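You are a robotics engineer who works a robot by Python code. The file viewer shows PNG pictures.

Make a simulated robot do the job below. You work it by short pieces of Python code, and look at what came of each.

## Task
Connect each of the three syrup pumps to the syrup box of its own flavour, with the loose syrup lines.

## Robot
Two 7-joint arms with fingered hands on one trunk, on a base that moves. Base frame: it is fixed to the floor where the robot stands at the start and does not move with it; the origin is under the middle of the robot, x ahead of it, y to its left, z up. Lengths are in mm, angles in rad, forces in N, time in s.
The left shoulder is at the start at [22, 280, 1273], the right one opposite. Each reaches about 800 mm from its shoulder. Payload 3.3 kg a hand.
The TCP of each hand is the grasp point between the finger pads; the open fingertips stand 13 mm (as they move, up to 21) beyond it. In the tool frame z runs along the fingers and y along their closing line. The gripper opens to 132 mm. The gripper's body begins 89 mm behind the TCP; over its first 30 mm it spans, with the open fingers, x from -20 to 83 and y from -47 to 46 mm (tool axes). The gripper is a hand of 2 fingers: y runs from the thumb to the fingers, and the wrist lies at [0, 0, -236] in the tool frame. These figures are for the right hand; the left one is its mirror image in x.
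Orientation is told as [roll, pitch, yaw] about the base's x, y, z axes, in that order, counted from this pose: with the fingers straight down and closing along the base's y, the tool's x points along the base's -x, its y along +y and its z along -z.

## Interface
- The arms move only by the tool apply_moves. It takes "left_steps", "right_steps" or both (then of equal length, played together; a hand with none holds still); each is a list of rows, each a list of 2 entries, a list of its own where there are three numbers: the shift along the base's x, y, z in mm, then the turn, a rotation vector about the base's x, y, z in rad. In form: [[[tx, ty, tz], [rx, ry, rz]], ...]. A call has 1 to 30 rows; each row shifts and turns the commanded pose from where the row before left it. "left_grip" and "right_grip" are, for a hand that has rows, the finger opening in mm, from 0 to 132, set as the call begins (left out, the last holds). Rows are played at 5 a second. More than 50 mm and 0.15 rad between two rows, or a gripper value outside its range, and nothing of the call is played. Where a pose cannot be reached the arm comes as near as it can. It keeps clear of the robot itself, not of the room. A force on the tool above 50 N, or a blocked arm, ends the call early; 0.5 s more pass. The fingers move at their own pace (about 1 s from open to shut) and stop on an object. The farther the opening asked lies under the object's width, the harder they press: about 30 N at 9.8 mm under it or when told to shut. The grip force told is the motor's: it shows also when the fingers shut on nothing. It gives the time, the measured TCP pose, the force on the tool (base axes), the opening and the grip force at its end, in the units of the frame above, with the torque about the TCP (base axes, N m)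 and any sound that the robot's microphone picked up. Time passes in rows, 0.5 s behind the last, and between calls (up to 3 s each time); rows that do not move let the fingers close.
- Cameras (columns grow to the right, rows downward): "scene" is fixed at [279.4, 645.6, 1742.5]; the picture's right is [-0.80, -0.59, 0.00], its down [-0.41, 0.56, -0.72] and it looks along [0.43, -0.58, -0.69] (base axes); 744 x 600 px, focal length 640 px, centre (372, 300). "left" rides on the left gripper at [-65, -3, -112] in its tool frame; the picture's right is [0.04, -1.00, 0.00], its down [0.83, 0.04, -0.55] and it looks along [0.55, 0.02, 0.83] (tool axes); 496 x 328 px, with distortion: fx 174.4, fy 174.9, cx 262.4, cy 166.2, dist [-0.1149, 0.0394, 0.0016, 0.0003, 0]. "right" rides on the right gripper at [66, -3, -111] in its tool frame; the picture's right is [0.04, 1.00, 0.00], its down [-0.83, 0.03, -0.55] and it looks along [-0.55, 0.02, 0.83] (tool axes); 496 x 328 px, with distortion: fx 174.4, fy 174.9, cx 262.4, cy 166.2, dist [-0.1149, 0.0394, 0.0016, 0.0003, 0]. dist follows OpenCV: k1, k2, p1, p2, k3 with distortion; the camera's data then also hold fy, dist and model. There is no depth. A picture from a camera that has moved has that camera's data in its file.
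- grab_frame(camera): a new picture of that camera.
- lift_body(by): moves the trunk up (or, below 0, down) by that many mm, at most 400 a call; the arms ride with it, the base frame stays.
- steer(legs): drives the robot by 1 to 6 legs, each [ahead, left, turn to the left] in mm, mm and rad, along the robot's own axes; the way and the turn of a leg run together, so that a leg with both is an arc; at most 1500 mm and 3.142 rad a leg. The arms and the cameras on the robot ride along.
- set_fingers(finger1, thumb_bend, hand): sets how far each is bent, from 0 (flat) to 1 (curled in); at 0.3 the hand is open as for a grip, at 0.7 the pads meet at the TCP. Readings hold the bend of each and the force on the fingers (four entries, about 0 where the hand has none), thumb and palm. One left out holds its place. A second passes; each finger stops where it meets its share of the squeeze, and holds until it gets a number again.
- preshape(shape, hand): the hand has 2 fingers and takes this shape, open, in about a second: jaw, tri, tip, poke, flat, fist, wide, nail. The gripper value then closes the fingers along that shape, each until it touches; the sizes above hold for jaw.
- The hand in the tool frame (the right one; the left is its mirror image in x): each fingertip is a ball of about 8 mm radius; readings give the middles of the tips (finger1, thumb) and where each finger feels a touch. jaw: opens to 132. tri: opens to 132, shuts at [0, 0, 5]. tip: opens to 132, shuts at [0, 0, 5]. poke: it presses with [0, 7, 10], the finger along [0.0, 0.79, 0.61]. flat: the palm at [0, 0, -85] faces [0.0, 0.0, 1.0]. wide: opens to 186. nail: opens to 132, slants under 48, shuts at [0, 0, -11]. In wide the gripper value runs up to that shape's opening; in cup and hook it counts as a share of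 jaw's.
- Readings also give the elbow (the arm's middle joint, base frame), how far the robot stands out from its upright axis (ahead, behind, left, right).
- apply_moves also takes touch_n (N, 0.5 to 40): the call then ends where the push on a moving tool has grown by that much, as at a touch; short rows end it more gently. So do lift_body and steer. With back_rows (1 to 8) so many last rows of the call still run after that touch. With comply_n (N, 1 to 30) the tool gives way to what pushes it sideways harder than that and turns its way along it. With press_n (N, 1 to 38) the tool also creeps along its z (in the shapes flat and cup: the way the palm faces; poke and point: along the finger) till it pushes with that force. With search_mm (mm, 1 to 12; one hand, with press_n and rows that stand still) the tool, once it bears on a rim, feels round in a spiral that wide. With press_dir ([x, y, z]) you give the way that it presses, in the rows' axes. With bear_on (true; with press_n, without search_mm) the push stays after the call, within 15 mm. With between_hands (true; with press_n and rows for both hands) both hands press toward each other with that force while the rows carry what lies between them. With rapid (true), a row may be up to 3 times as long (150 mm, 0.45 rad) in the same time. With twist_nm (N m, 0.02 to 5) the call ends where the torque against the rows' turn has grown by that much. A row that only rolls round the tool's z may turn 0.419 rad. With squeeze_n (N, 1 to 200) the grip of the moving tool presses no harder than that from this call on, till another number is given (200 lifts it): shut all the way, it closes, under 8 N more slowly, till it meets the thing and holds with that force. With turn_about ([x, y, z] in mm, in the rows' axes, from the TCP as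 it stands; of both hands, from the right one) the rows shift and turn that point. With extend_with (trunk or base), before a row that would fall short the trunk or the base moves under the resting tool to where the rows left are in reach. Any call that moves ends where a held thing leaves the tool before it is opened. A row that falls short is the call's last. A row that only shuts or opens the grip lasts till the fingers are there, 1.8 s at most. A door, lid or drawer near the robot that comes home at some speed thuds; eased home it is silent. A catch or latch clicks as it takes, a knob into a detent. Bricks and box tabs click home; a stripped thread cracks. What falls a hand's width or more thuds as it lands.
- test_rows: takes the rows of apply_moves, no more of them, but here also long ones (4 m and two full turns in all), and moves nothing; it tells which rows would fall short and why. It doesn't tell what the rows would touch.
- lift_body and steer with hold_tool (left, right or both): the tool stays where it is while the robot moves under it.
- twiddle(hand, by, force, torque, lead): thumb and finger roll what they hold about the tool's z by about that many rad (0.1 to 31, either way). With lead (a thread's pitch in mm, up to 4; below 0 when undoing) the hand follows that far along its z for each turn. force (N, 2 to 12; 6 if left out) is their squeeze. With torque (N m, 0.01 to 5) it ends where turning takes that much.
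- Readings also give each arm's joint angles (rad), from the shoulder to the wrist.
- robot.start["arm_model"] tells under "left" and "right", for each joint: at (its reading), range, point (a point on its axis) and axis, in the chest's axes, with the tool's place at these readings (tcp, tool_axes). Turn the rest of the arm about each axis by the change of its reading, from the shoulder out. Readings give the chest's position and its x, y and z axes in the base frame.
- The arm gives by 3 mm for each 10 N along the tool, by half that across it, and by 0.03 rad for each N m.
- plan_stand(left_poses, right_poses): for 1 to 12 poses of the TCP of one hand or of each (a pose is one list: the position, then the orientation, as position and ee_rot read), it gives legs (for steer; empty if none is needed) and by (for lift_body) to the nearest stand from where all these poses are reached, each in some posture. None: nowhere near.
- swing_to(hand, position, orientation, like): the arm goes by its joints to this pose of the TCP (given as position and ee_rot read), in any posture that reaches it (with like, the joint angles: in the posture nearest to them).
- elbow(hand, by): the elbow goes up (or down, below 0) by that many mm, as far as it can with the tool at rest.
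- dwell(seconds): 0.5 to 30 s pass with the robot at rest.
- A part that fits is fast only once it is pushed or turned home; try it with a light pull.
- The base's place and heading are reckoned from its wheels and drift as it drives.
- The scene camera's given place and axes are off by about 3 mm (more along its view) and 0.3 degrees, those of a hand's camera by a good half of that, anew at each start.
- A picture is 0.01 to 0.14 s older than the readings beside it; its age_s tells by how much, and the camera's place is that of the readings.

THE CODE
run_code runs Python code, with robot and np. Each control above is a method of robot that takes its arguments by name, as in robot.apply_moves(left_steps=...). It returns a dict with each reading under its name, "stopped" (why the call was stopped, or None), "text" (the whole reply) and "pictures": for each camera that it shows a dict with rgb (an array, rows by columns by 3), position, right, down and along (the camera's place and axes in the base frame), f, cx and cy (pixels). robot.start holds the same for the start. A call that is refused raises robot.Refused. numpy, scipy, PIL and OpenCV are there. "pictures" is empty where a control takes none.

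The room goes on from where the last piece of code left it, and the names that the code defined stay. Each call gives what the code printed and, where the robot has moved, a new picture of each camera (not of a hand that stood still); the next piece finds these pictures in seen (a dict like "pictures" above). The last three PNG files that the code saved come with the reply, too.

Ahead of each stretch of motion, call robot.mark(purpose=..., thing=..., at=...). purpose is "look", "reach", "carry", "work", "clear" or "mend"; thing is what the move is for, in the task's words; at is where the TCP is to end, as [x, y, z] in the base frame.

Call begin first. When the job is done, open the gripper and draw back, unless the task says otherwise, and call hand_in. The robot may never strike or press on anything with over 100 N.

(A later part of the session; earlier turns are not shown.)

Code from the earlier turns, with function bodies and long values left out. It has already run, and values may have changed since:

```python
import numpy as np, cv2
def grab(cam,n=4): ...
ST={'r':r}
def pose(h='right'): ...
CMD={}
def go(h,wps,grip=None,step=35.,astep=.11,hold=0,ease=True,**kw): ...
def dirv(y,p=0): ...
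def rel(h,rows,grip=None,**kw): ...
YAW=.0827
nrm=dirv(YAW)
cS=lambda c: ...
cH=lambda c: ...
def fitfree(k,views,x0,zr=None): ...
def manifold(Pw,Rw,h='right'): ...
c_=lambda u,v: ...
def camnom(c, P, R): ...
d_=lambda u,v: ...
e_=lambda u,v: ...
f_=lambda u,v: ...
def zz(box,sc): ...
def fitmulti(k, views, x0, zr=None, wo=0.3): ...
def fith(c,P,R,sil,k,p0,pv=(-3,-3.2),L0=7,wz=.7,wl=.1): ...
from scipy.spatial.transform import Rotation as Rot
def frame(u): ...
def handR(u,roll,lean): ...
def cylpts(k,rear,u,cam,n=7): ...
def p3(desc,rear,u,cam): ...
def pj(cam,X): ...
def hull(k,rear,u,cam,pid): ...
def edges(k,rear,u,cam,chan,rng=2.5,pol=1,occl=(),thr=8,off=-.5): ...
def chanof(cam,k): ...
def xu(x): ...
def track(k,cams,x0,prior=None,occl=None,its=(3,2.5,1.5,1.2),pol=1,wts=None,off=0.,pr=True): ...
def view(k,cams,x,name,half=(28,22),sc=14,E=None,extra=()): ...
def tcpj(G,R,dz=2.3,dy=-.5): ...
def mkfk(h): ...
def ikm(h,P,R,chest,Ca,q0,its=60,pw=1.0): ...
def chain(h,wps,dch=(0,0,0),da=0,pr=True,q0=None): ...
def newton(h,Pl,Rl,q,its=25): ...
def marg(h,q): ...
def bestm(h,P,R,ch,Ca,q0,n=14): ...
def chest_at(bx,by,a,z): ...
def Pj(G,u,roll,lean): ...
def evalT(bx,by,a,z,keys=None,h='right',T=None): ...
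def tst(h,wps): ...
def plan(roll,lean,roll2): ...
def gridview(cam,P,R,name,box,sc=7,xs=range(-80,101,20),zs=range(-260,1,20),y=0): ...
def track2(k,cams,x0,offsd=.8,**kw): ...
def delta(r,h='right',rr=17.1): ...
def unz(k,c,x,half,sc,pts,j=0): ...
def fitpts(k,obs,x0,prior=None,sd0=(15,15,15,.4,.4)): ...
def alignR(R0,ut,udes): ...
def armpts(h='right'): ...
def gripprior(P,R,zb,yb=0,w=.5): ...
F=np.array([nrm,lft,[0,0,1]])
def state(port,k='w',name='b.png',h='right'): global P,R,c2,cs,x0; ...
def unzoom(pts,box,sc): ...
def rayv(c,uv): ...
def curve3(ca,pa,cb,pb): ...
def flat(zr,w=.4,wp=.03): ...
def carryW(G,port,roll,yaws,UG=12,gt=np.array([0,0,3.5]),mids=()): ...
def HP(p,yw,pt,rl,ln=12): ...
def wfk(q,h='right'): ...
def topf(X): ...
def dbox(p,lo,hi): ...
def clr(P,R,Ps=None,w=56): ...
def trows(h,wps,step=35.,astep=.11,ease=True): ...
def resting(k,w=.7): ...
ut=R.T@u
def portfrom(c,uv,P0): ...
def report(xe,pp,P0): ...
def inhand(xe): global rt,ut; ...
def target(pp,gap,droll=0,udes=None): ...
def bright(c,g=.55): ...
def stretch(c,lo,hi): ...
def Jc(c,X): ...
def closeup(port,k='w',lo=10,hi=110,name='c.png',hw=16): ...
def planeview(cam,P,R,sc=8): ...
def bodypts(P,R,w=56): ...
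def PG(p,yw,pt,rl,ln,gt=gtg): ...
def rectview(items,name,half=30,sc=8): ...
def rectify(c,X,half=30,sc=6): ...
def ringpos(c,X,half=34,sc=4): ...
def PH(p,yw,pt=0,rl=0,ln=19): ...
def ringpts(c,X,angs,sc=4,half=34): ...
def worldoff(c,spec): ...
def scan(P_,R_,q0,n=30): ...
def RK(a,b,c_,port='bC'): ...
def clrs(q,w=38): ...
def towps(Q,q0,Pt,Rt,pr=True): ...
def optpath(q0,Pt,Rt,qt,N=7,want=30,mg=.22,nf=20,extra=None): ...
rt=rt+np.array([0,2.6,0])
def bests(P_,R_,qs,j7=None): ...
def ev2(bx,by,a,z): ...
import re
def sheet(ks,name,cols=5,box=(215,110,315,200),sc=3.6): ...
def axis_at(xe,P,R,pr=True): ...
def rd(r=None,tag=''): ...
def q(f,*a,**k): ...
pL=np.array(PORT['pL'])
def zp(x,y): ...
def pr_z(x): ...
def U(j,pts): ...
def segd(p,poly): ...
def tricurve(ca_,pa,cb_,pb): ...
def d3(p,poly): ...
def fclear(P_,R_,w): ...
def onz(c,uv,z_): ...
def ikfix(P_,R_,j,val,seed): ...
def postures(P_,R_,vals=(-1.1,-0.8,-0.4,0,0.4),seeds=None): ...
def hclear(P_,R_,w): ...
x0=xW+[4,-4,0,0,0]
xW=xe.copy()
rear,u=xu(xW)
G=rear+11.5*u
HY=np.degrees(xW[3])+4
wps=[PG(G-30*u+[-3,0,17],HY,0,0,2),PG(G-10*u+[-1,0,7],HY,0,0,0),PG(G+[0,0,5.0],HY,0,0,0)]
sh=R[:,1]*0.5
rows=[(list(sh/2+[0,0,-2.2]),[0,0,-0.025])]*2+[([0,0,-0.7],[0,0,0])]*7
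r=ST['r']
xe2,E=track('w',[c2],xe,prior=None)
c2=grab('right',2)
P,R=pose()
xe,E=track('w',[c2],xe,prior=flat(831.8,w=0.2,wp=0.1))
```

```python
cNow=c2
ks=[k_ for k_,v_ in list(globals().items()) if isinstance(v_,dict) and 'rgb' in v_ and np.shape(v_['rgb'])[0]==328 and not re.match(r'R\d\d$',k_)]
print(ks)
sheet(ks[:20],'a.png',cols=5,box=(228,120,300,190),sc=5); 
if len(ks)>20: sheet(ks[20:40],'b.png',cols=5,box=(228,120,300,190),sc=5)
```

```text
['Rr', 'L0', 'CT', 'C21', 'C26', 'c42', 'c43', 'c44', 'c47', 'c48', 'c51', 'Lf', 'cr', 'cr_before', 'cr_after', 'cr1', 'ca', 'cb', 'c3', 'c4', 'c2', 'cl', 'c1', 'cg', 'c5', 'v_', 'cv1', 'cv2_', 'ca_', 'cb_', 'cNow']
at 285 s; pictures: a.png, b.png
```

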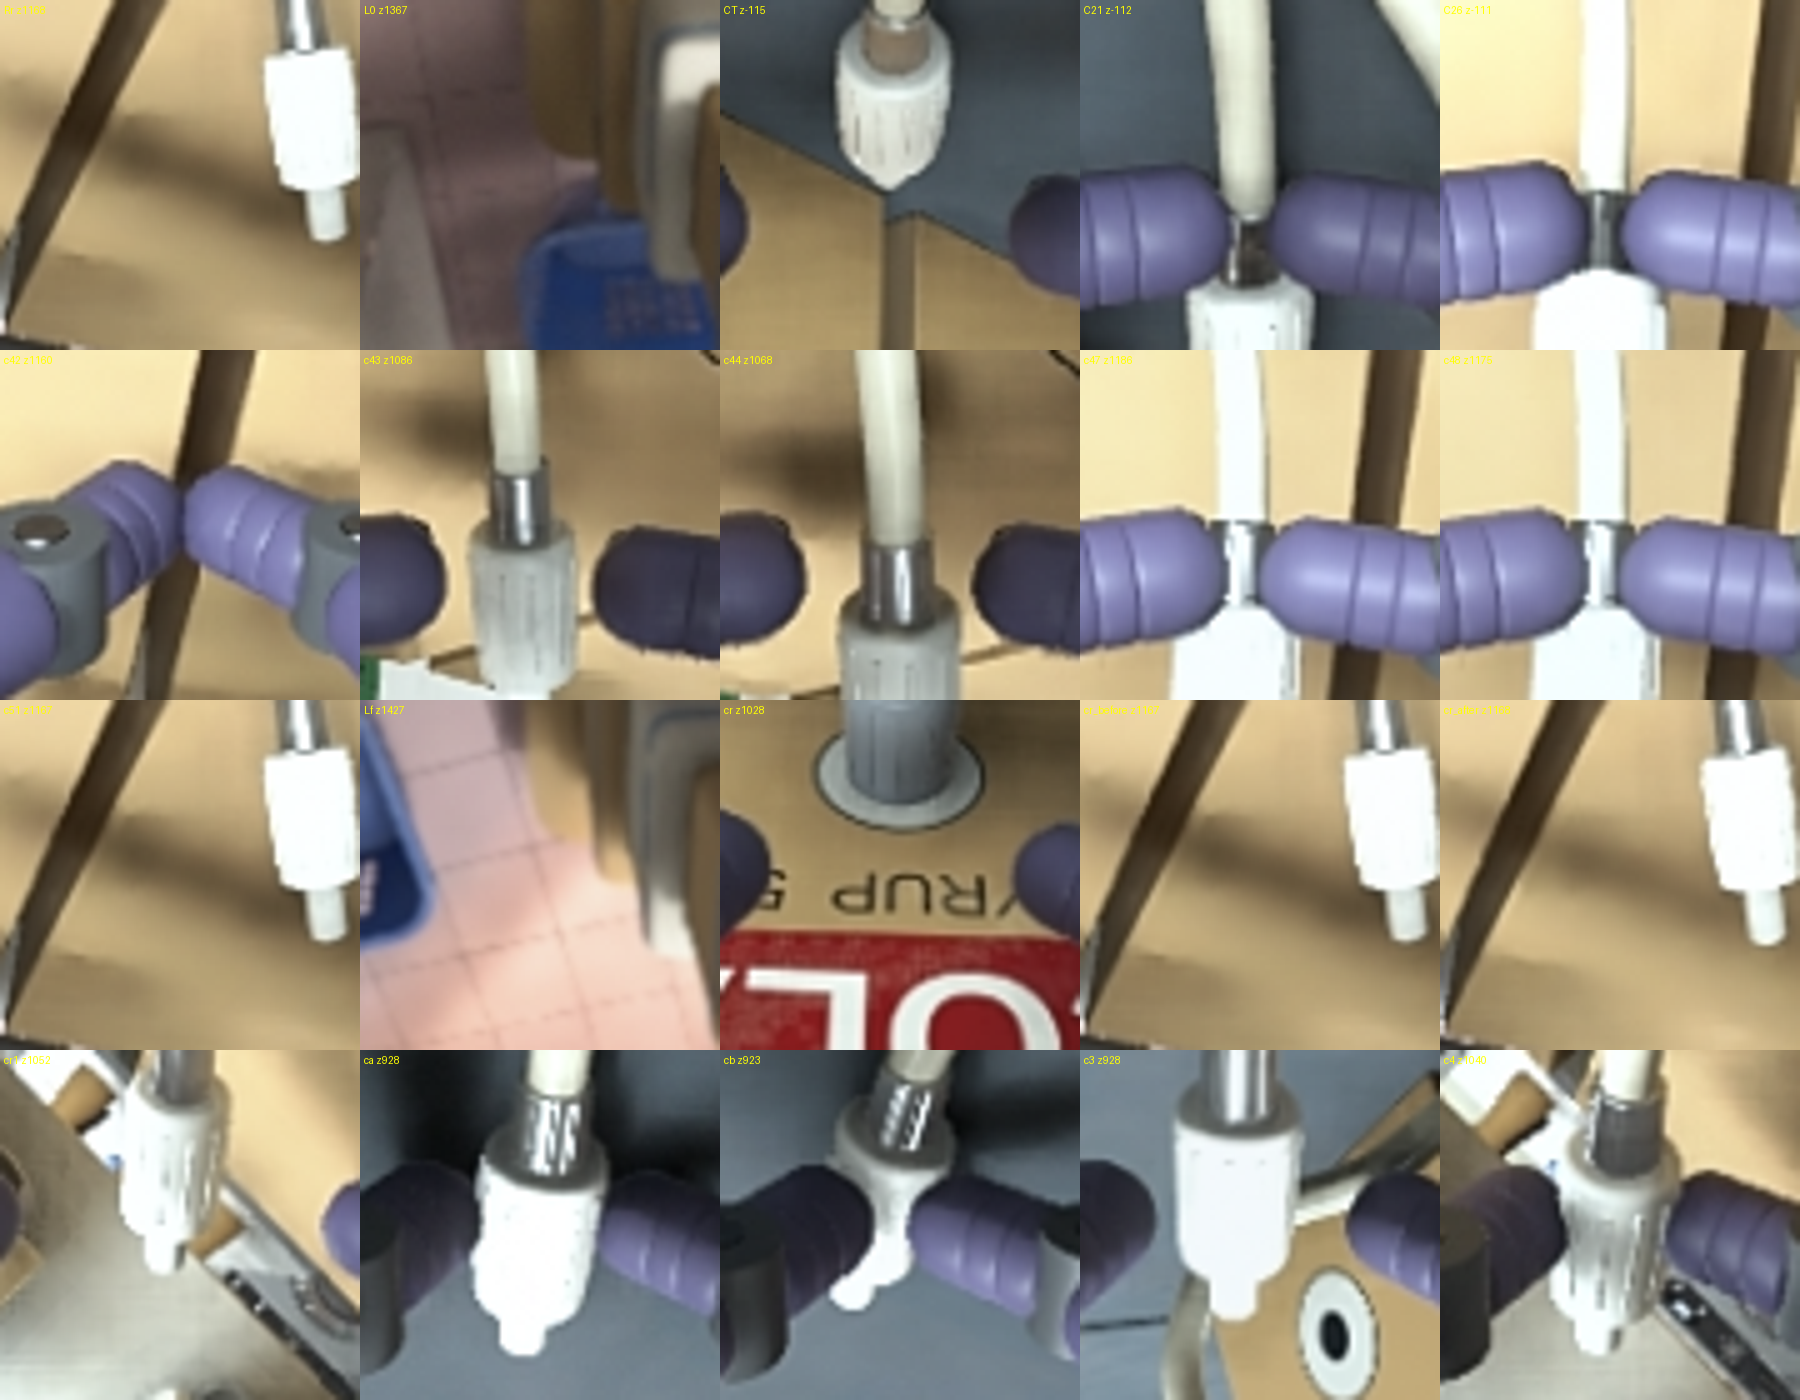

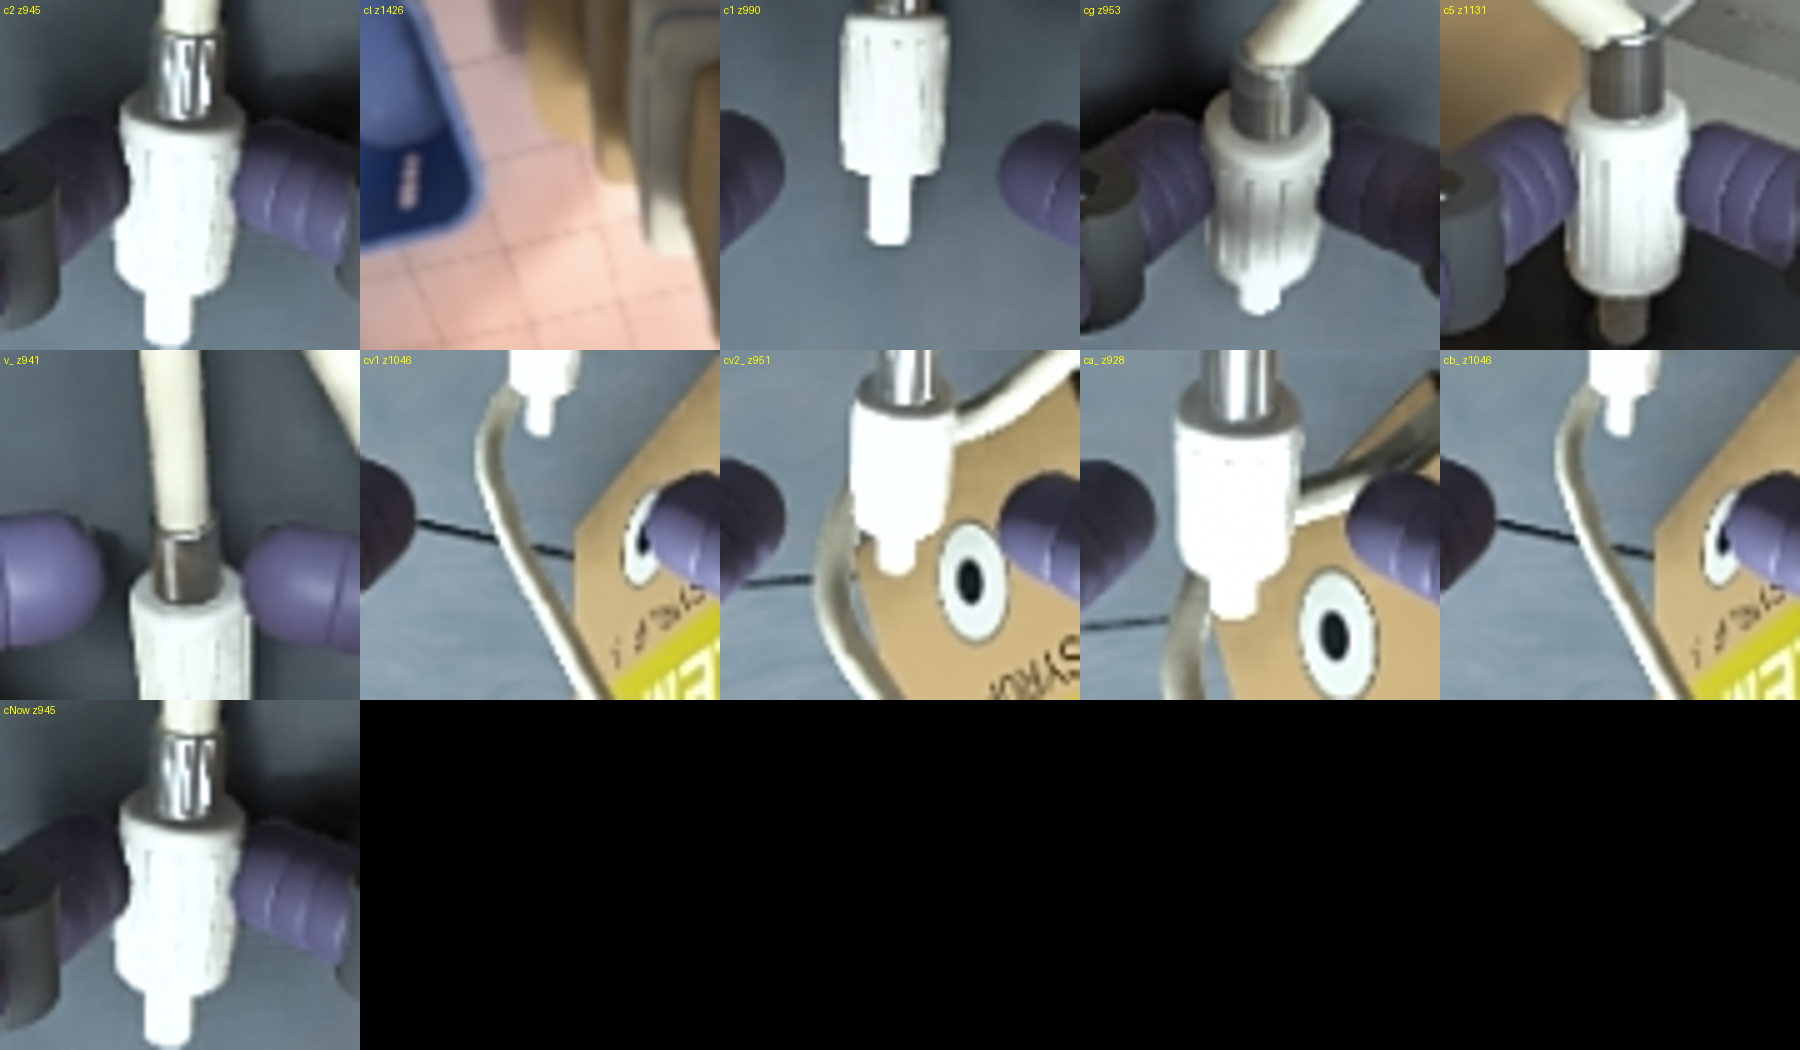

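```python
sheet(['c4','cg','c5','cNow'],'a.png',cols=2,box=(240,136,288,176),sc=18)
```

```text
at 285 s; pictures: a.png
```

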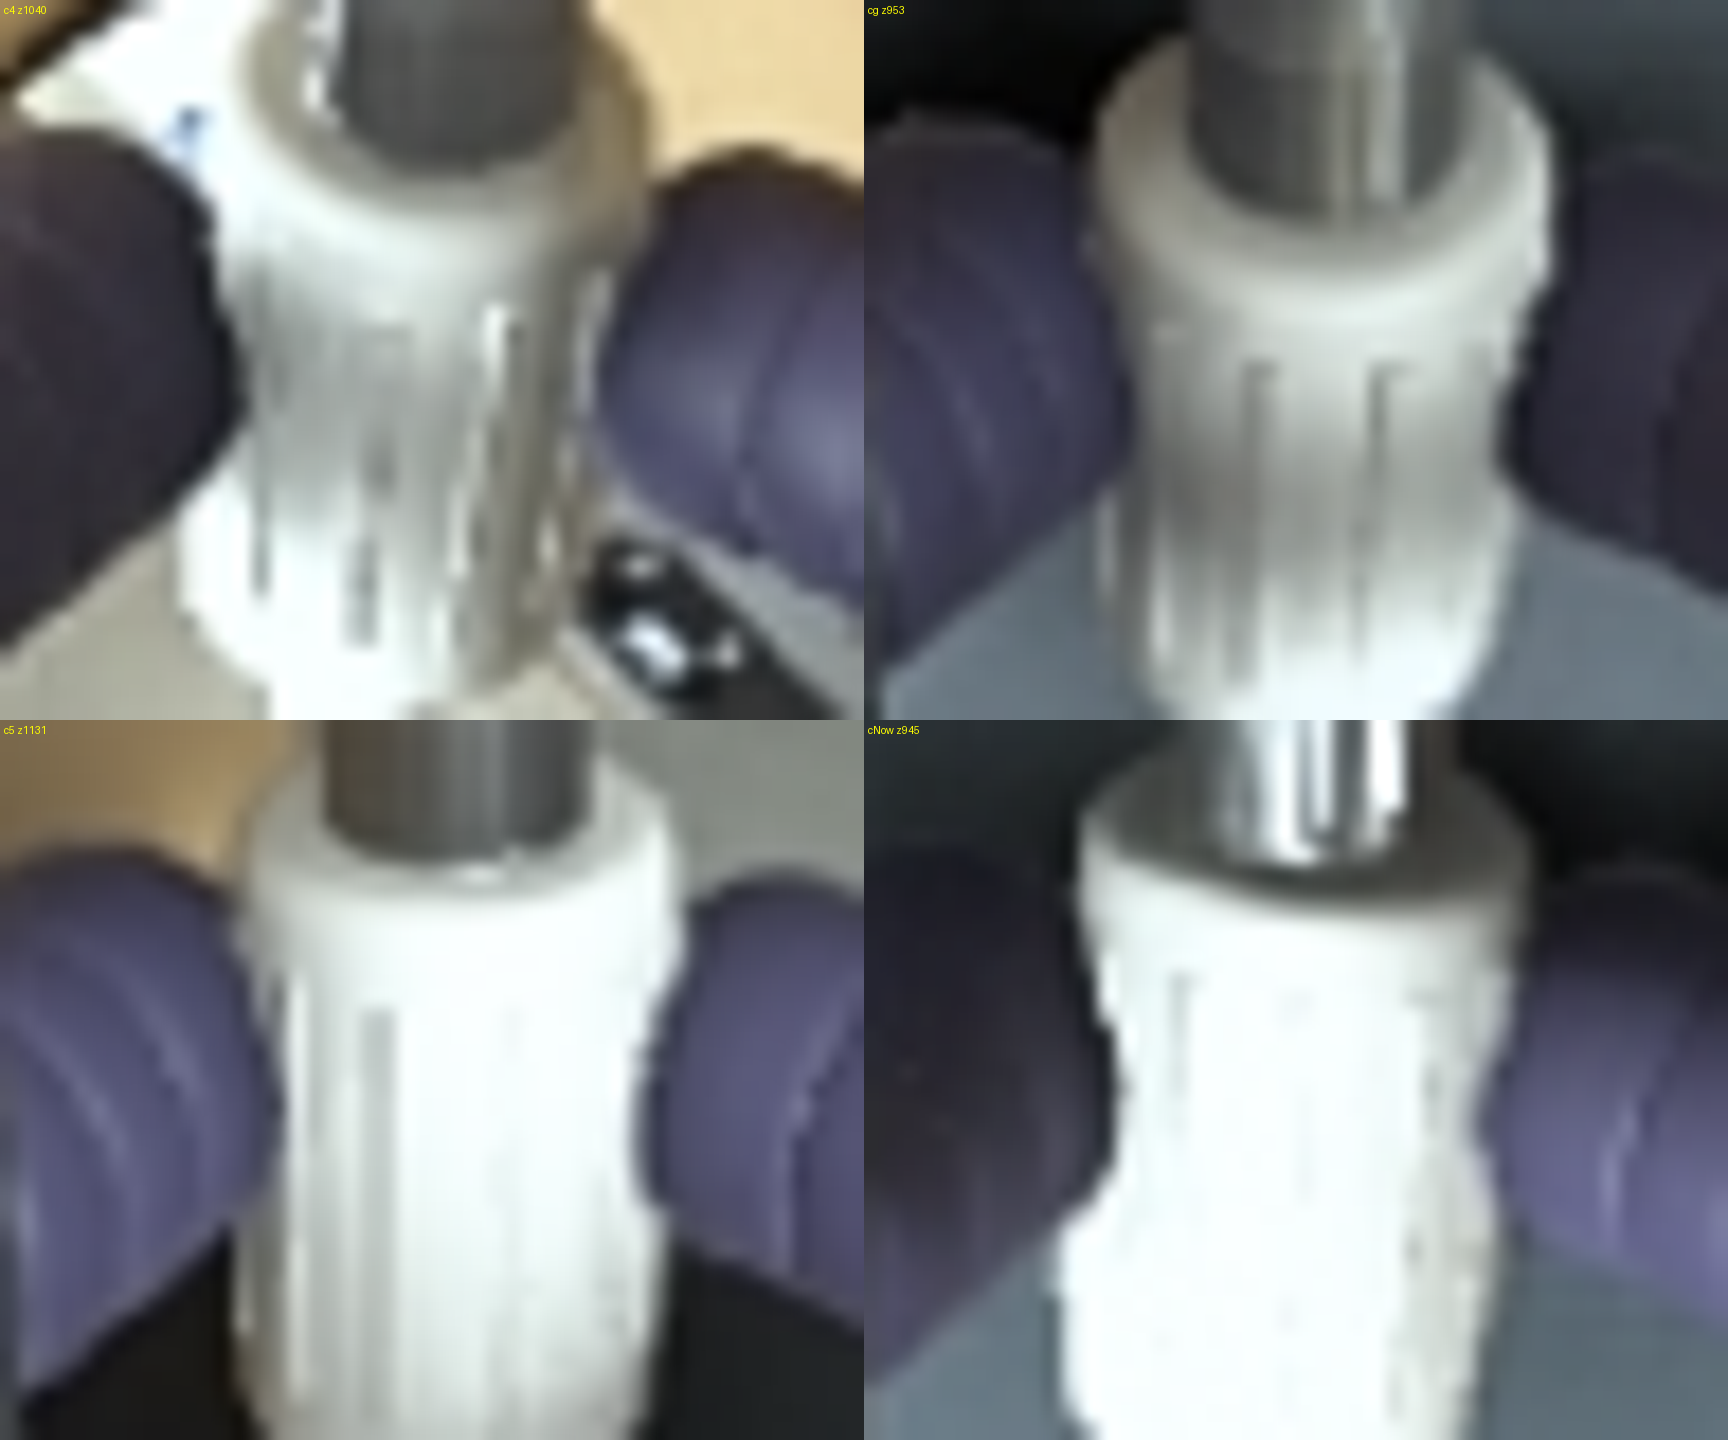

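```python
Pc,Rc_=CMD['right']
Gc=Pc+Rc_@np.array([0,0,4.7])
print(Pc,P)
y0=np.degrees(np.arctan2(-Rc_[1,0],-Rc_[0,0])); print(y0)
wps=[PG(Gc+[-1.0*i,0.5*i,dz],y0+1.6*i,0,0,l) for i,(l,dz) in enumerate([(5,0.9),(11,1.3),(17,1.5),(23,1.6),(28,1.6),(32,1.6)],1)]
print(trows('right',wps)[:200])
rows=[]; pp_,RR_=Pc,Rc_
for P_,R_ in wps:
    rows.append((list(P_-pp_),list(Rot.from_matrix(R_@RR_.T).as_rotvec()))); pp_,RR_=P_,R_
robot.mark(purpose='carry',thing='white plug of the lemon syrup line',at=[float(v) for v in wps[-1][0]])
inhand(xe); ut0,rt0=ut.copy(),rt.copy()
q(rel,'right',rows)
rd(tag='leaned')
c2=grab('right',2); P,R=pose()
Gn=P+R@np.array([0.15,0.5,2.0]); un=dirv(np.radians(y0+9),np.radians(10))
x0=np.r_[Gn-12*un,np.radians(y0+9),np.radians(10)]
view('w',[c2],x0,'b.png',half=(40,28),sc=14)
cL=c2
sheet(['cL'],'a.png',cols=1,box=(240,136,288,176),sc=18)
```

```text
[644.66 -53.27 841.97] [645.4 -53.7 833.3]
-72.53197605666377
every row is in reach
leaned t=286.5 P=[638.9, -46.6, 837.6] w=12.4 gf=24.8 ff=[24.2, 23.8] F=[0.1, -0.2, 2.7] tips=[[-0.4, 15.3, 5.5], [0.1, -13.0, 3.5]] touch=[[0.2, 10.3, 5.9], [0.0, -8.6, 5.2]] delta (array([1.1, 5. ]), array([ 1.6, -0.3]))
at 287 s; pictures: scene, right, b.png, a.png
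```

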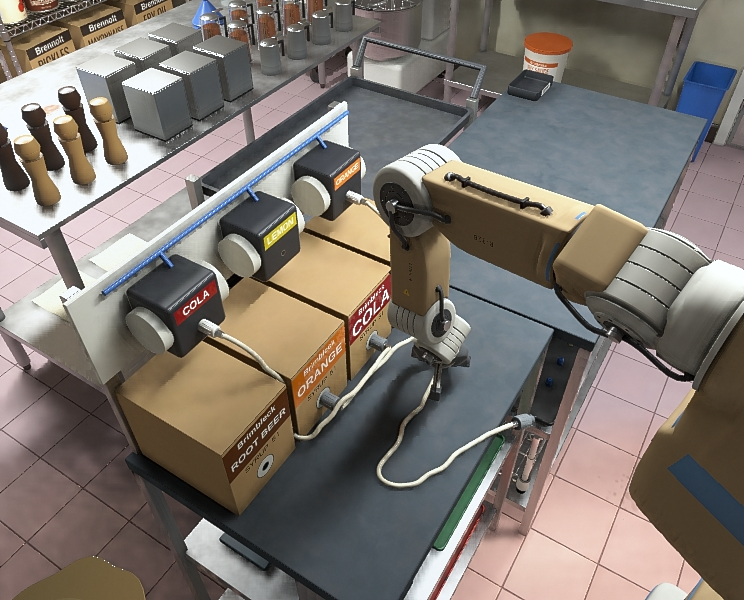

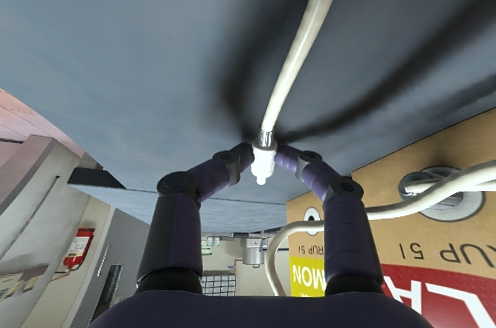

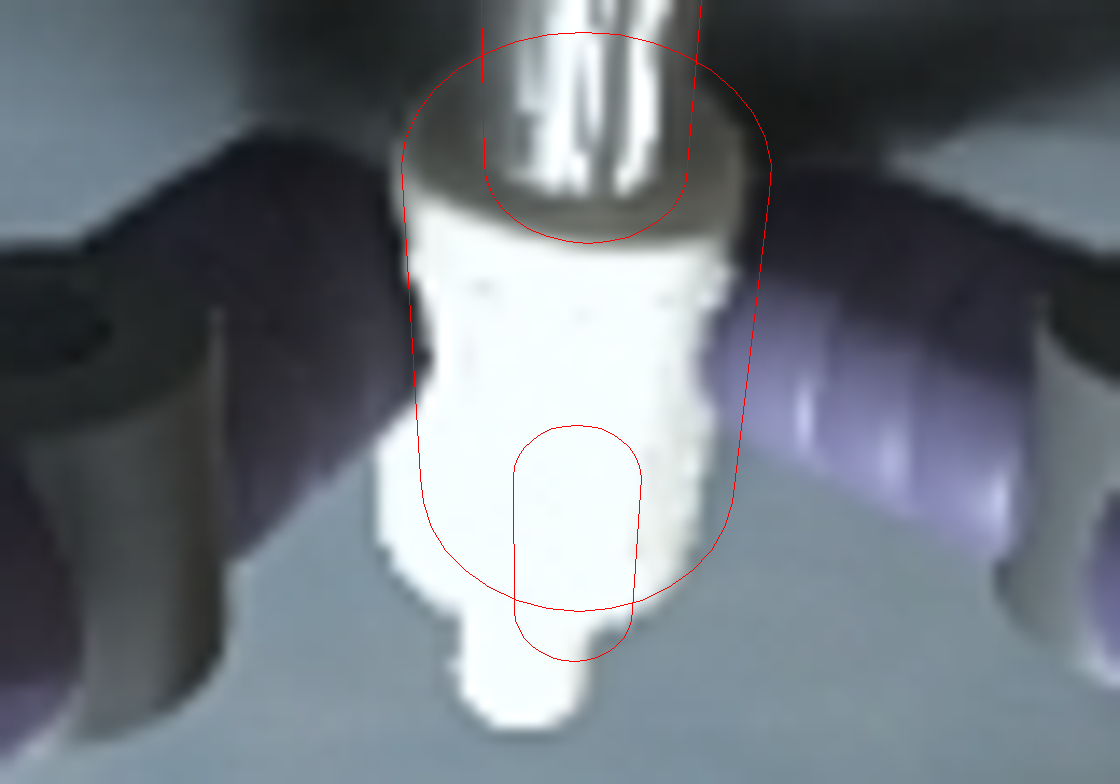

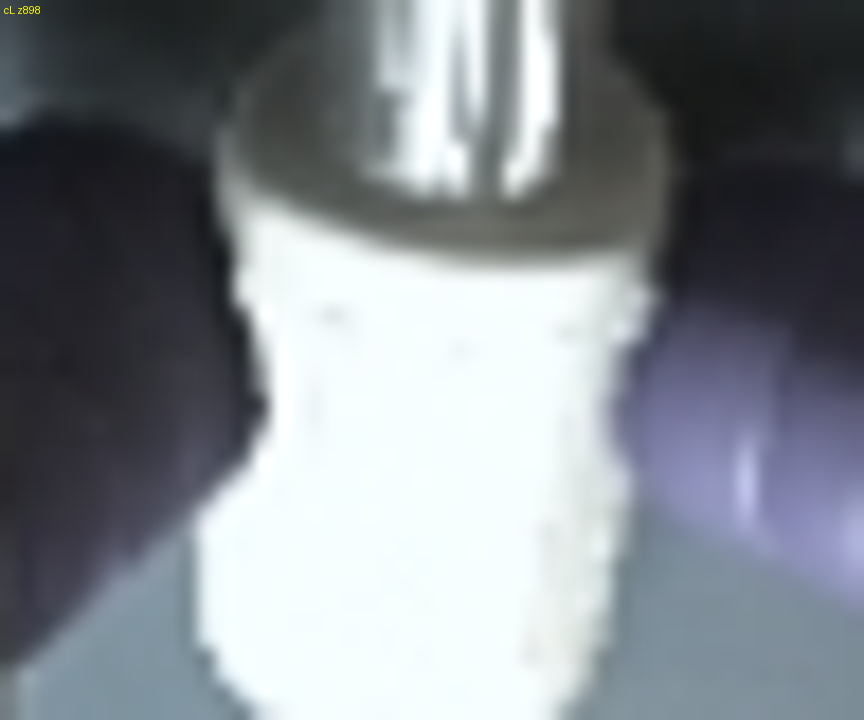

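```python
cA=grab('right',2)
ST['r']=robot.dwell(seconds=0.5)
rd(tag='hold')
cB=grab('right',2); P,R=pose()
sheet(['cNow','cL','cA','cB'],'a.png',cols=2,box=(240,136,288,176),sc=18)
```

```text
hold t=287.4 P=[638.9, -46.7, 837.4] w=12.4 gf=24.8 ff=[24.1, 23.8] F=[0.0, -0.2, 2.9] tips=[[-0.4, 15.3, 5.5], [0.1, -13.0, 3.5]] touch=[[0.5, 10.0, 6.3], [0.1, -8.0, 4.7]] delta (array([2. , 3.2]), array([2.3, 0. ]))
at 287 s; pictures: scene, a.png
```

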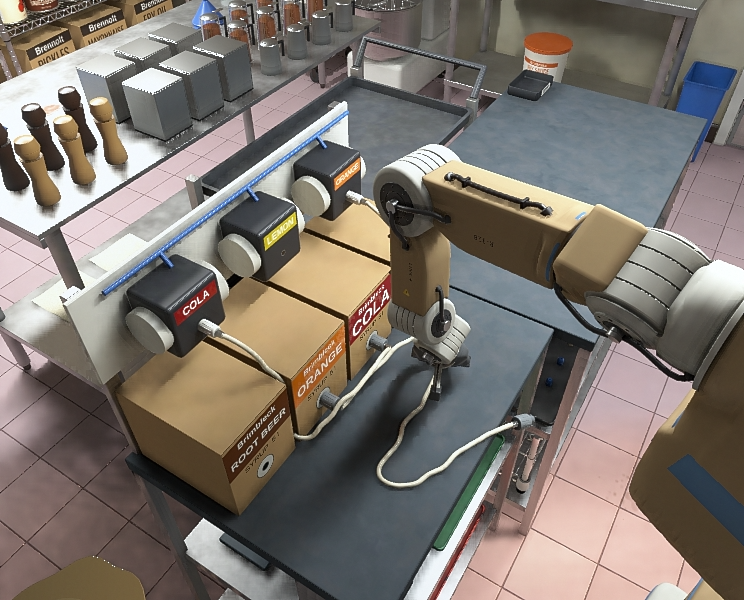

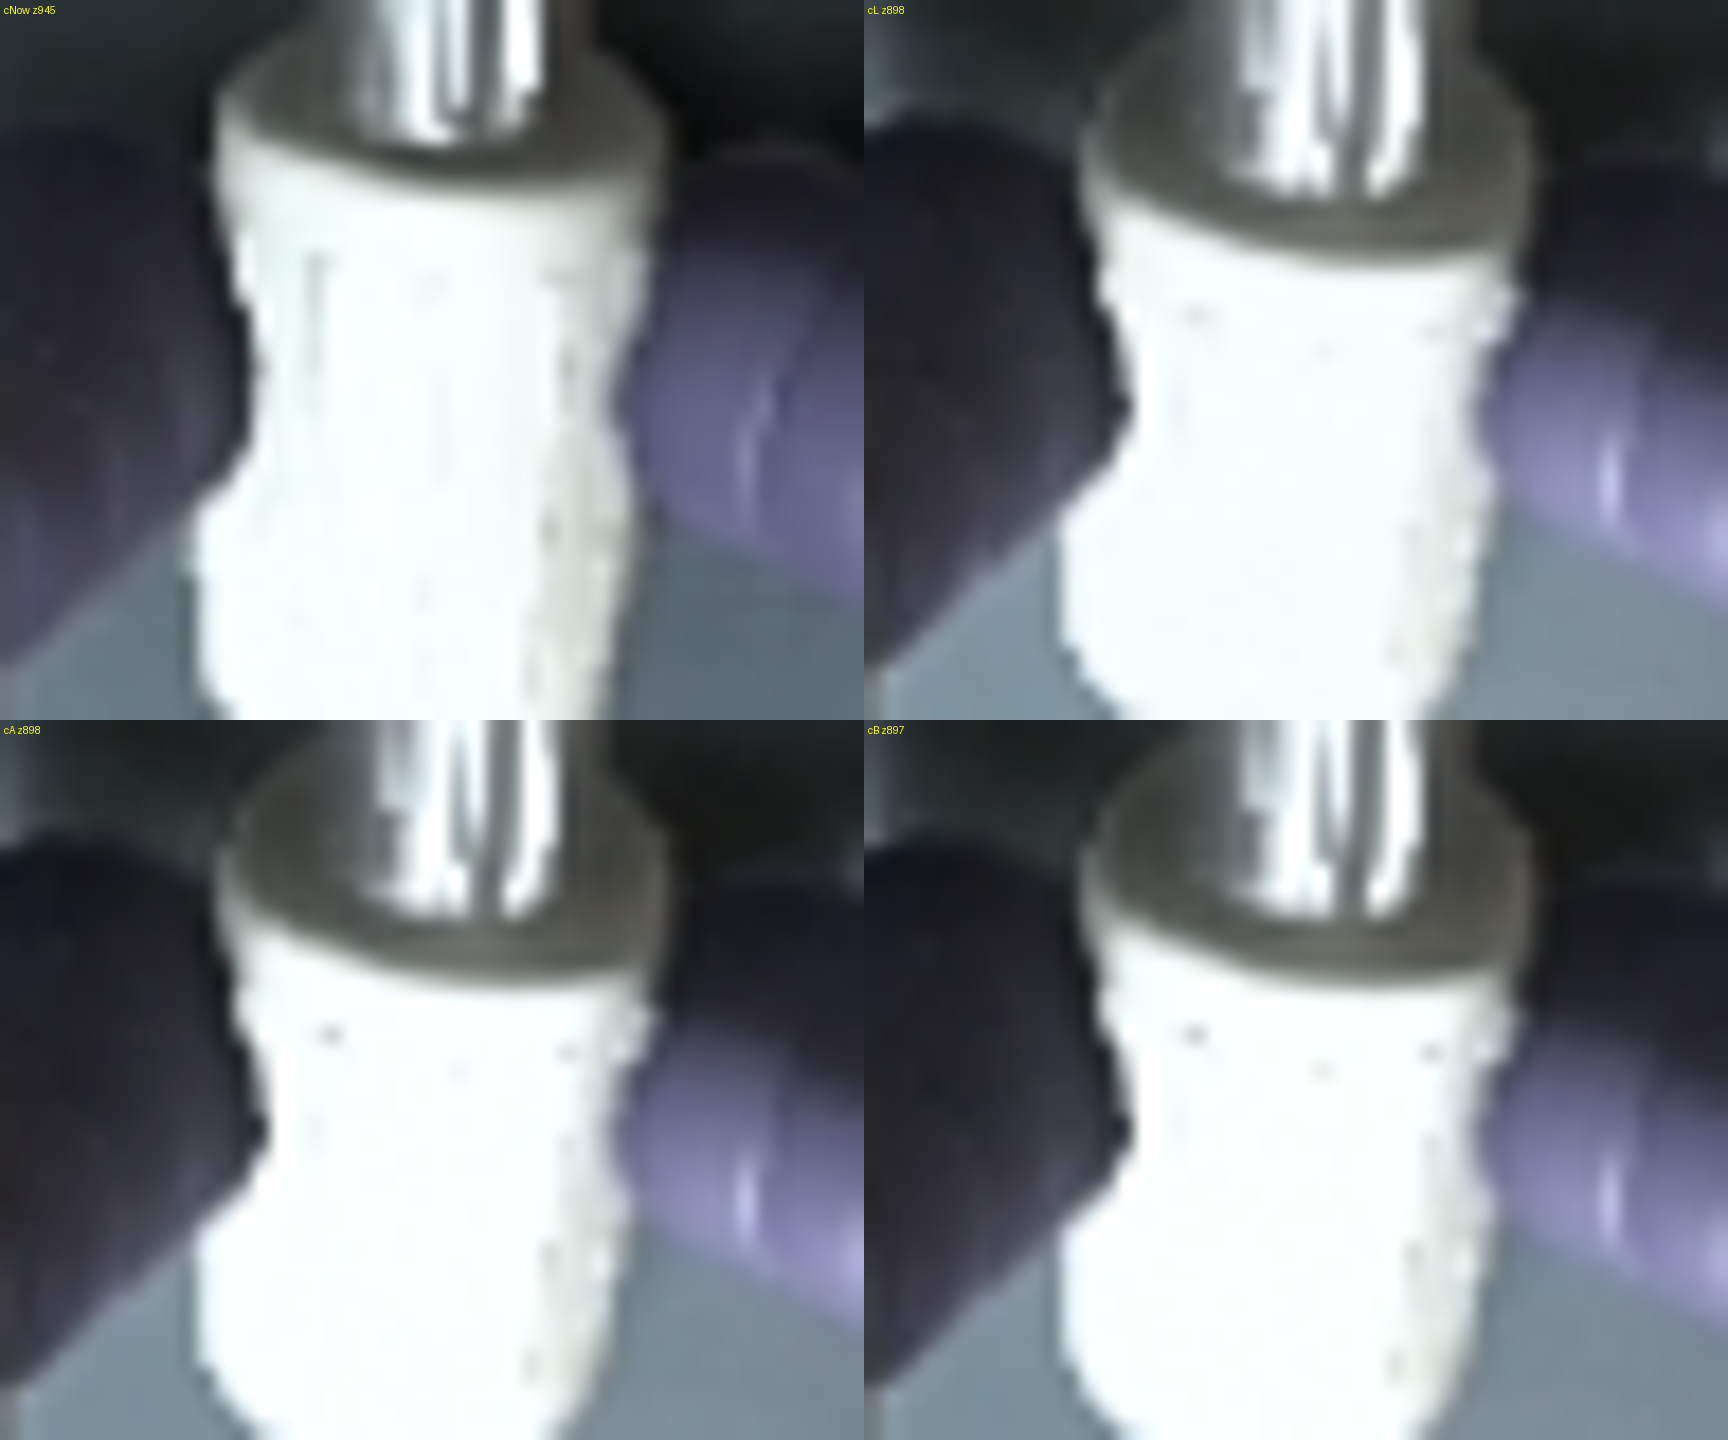

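```python
xe,E=track('w',[cB],np.r_[x0[:3],x0[3]-0.06,np.radians(18)],its=(4,3,2,1.2)); axis_at(xe,P,R)
view('w',[cB],xe,'b.png',half=(40,28),sc=14)
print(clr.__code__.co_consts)
for ln in (0,4,8,13):
    for rl in (30,45,58):
        Pq,Rq=PG(pL-15*nrm,np.degrees(YAW),0,rl,ln)
        bp=bodypts(Pq,Rq,13)
        L_=[(np.round(F.T@(p-pL) if F.shape==(3,3) and abs(F[:,0]@nrm)>0.99 else F@(p-pL)),r_) for p,r_ in bp]
        print(ln,rl,np.round(clr(Pq,Rq,None,13)),[ (tuple(int(v) for v in L_[i][0]),L_[i][1]) for i in (4,5,6,7,9,13)] if ln==0 else '')
```

```text
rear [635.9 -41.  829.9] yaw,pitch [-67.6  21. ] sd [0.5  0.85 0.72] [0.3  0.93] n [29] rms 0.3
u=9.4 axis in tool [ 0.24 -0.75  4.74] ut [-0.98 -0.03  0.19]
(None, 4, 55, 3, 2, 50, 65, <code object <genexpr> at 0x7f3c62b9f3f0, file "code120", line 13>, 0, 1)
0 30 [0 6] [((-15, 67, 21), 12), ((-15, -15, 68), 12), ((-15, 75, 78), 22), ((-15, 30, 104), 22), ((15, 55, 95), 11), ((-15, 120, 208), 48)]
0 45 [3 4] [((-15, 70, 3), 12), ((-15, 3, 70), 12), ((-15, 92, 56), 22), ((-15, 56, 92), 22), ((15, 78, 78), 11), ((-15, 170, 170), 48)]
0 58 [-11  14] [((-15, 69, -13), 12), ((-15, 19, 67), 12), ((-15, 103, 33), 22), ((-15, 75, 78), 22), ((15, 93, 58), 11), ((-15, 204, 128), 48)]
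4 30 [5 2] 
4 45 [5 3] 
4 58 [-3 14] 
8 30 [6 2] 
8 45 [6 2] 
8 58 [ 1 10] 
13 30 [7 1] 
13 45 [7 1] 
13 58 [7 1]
at 287 s; pictures: b.png
```

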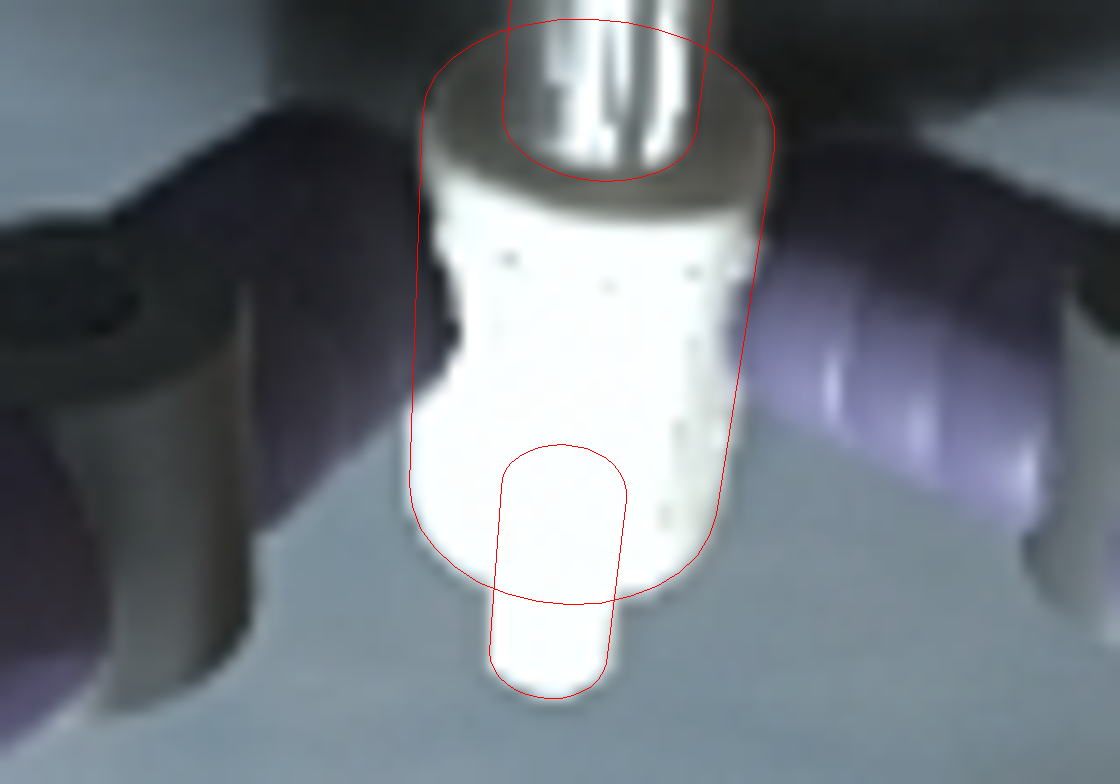

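```python
P,R=pose(); Gp=P+R@np.array([0,0,4.7]); print(Gp)
robot.mark(purpose='mend',thing='white plug of the lemon syrup line',at=[float(v) for v in Gp+[0,0,2]])
yh=np.degrees(np.arctan2(R[1,1],R[0,1]))-90; print(yh)
wps=[PG(Gp+[0.3,0,0.8],yh-2,0,0,22),PG(Gp+[0.8,0.3,1.2],yh-7,0,0,0)]
rows=[([0,0,0],[0,0,0])]; pp_,RR_=P,R
from scipy.spatial.transform import Slerp
Pt_,Rt_=wps[-1]
rv=Rot.from_matrix(Rt_@R.T).as_rotvec()
for t in (0.15,0.38,0.62,0.85,1.0):
    R_=Rot.from_rotvec(rv*t).as_matrix()@R; G_=Gp+t*np.array([0.8,0.3,1.2]); P_=G_-R_@np.array([0,0,4.7])
    rows.append((list(P_-pp_),list(Rot.from_matrix(R_@RR_.T).as_rotvec()))); pp_,RR_=P_,R_
q(rel,'right',rows,grip=27)
r=ST['r']; print({k_:r.get('right_'+k_) for k_ in ['position','ee_rot','width','fingertips','touch','finger forces','contact_force']})
c2=grab('right',6); P,R=pose()
un=dirv(np.radians(-74),0); x0=np.r_[np.array([640,-49,831.5])-11*un,np.radians(-74),0]
view('w',[c2],x0,'b.png',half=(40,28),sc=14)
```

```text
[640.03 -48.91 833.41]
-65.12759167952312
{'position': [641.4, -50.5, 838.5], 'ee_rot': [-0.001, -0.002, -1.261], 'width': 27.4, 'fingertips': [[0.2, 21.5, 4.0], [-0.5, -21.5, 4.5]], 'touch': None, 'finger forces': [0.1, 0.0, 0.1, 0.1, 0.1, 0.0], 'contact_force': [0.7, 0.0, 0.2]}
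at 290 s; pictures: scene, right, b.png
```

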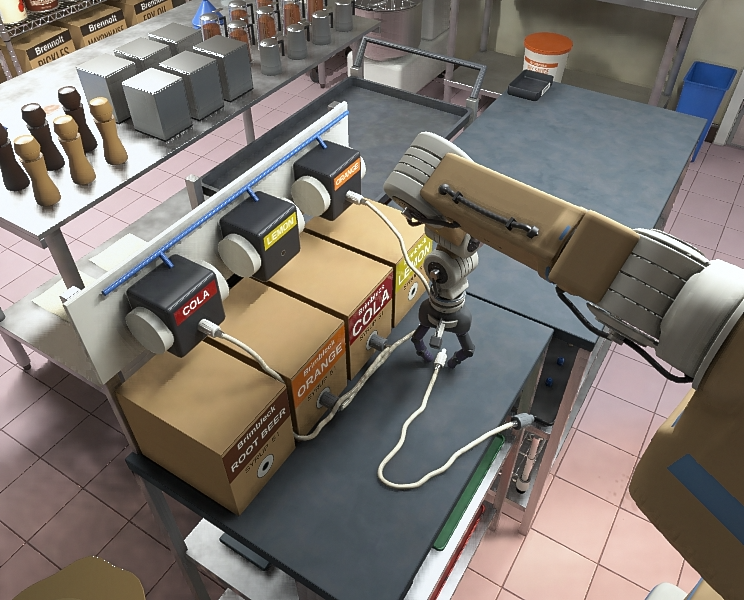

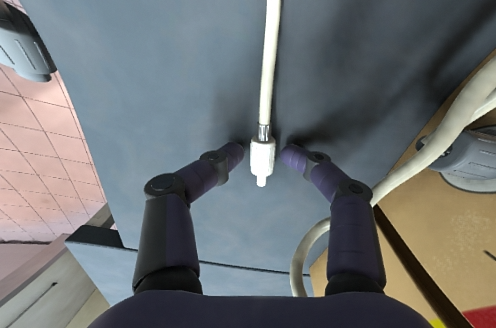

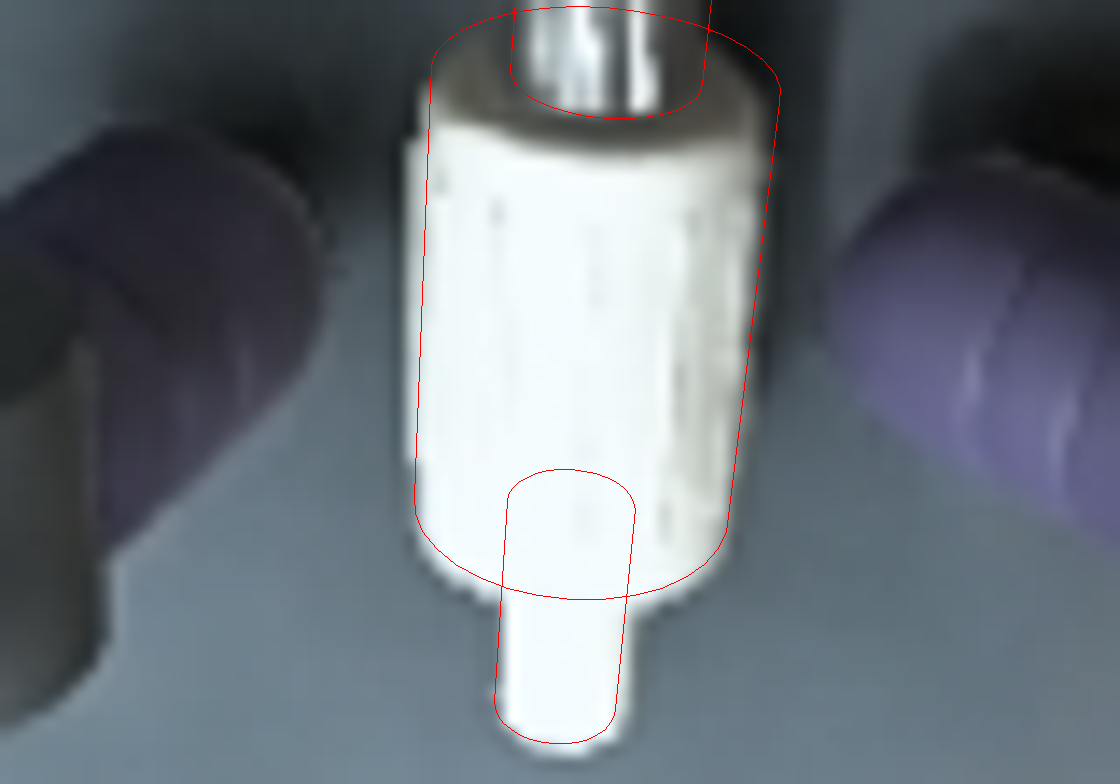

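```python
xe,E=track('w',[c2],x0,prior=flat(831.7,w=0.3,wp=0.05)); s_,g_,ut_=axis_at(xe,P,R)
sh=R[:,0]*(s_-9.5)+R[:,1]*(g_[1]-0.2); sh[2]=0; print(sh)
rows=[(list(sh/2+[0,0,-1.5]),[0,0,0])]*2+[([0,0,-0.6],[0,0,0])]*7
q(rel,'right',rows,touch_n=1.8)
r=ST['r']; print(r['stopped'])
print({k_:r.get('right_'+k_) for k_ in ['position','ee_rot','width','fingertips','touch','finger forces','contact_force']})
c2=grab('right',6); P,R=pose()
xe,E=track('w',[c2],xe,prior=flat(831.7,w=0.2,wp=0.1)); axis_at(xe,P,R)
view('w',[c2],xe,'b.png',half=(40,28),sc=14)
```

```text
rear [636.4 -39.8 832. ] yaw,pitch [-71.9  -1.6] sd [0.14 0.23 0.38] [0.24 0.71] n [36] rms 0.22
u=11.5 axis in tool [ 0.3  -1.43  6.78] ut [-1.    0.01  0.03]
[-2.15  1.36  0.  ]
stopped in row 5 (right hand): the force on the tool changed by as much as was asked; the commanded pose now lies on the row's line, as far along as the tool got
{'position': [637.7, -51.3, 833.2], 'ee_rot': [-0.001, -0.002, -1.261], 'width': 28.8, 'fingertips': [[-0.1, 21.7, 5.3], [-0.5, -21.5, 4.5]], 'touch': None, 'finger forces': [0.3, 0.0, 0.0, 0.0, 0.0, 0.0], 'contact_force': [0.0, 0.5, 1.1]}
rear [636.6 -38.8 832. ] yaw,pitch [-71.9  -1.3] sd [0.14 0.25 0.29] [0.23 0.75] n [34] rms 0.23
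u=12.1 axis in tool [0.19 2.83 1.52] ut [-1.    0.01  0.03]
at 292 s; pictures: scene, right, b.png
```

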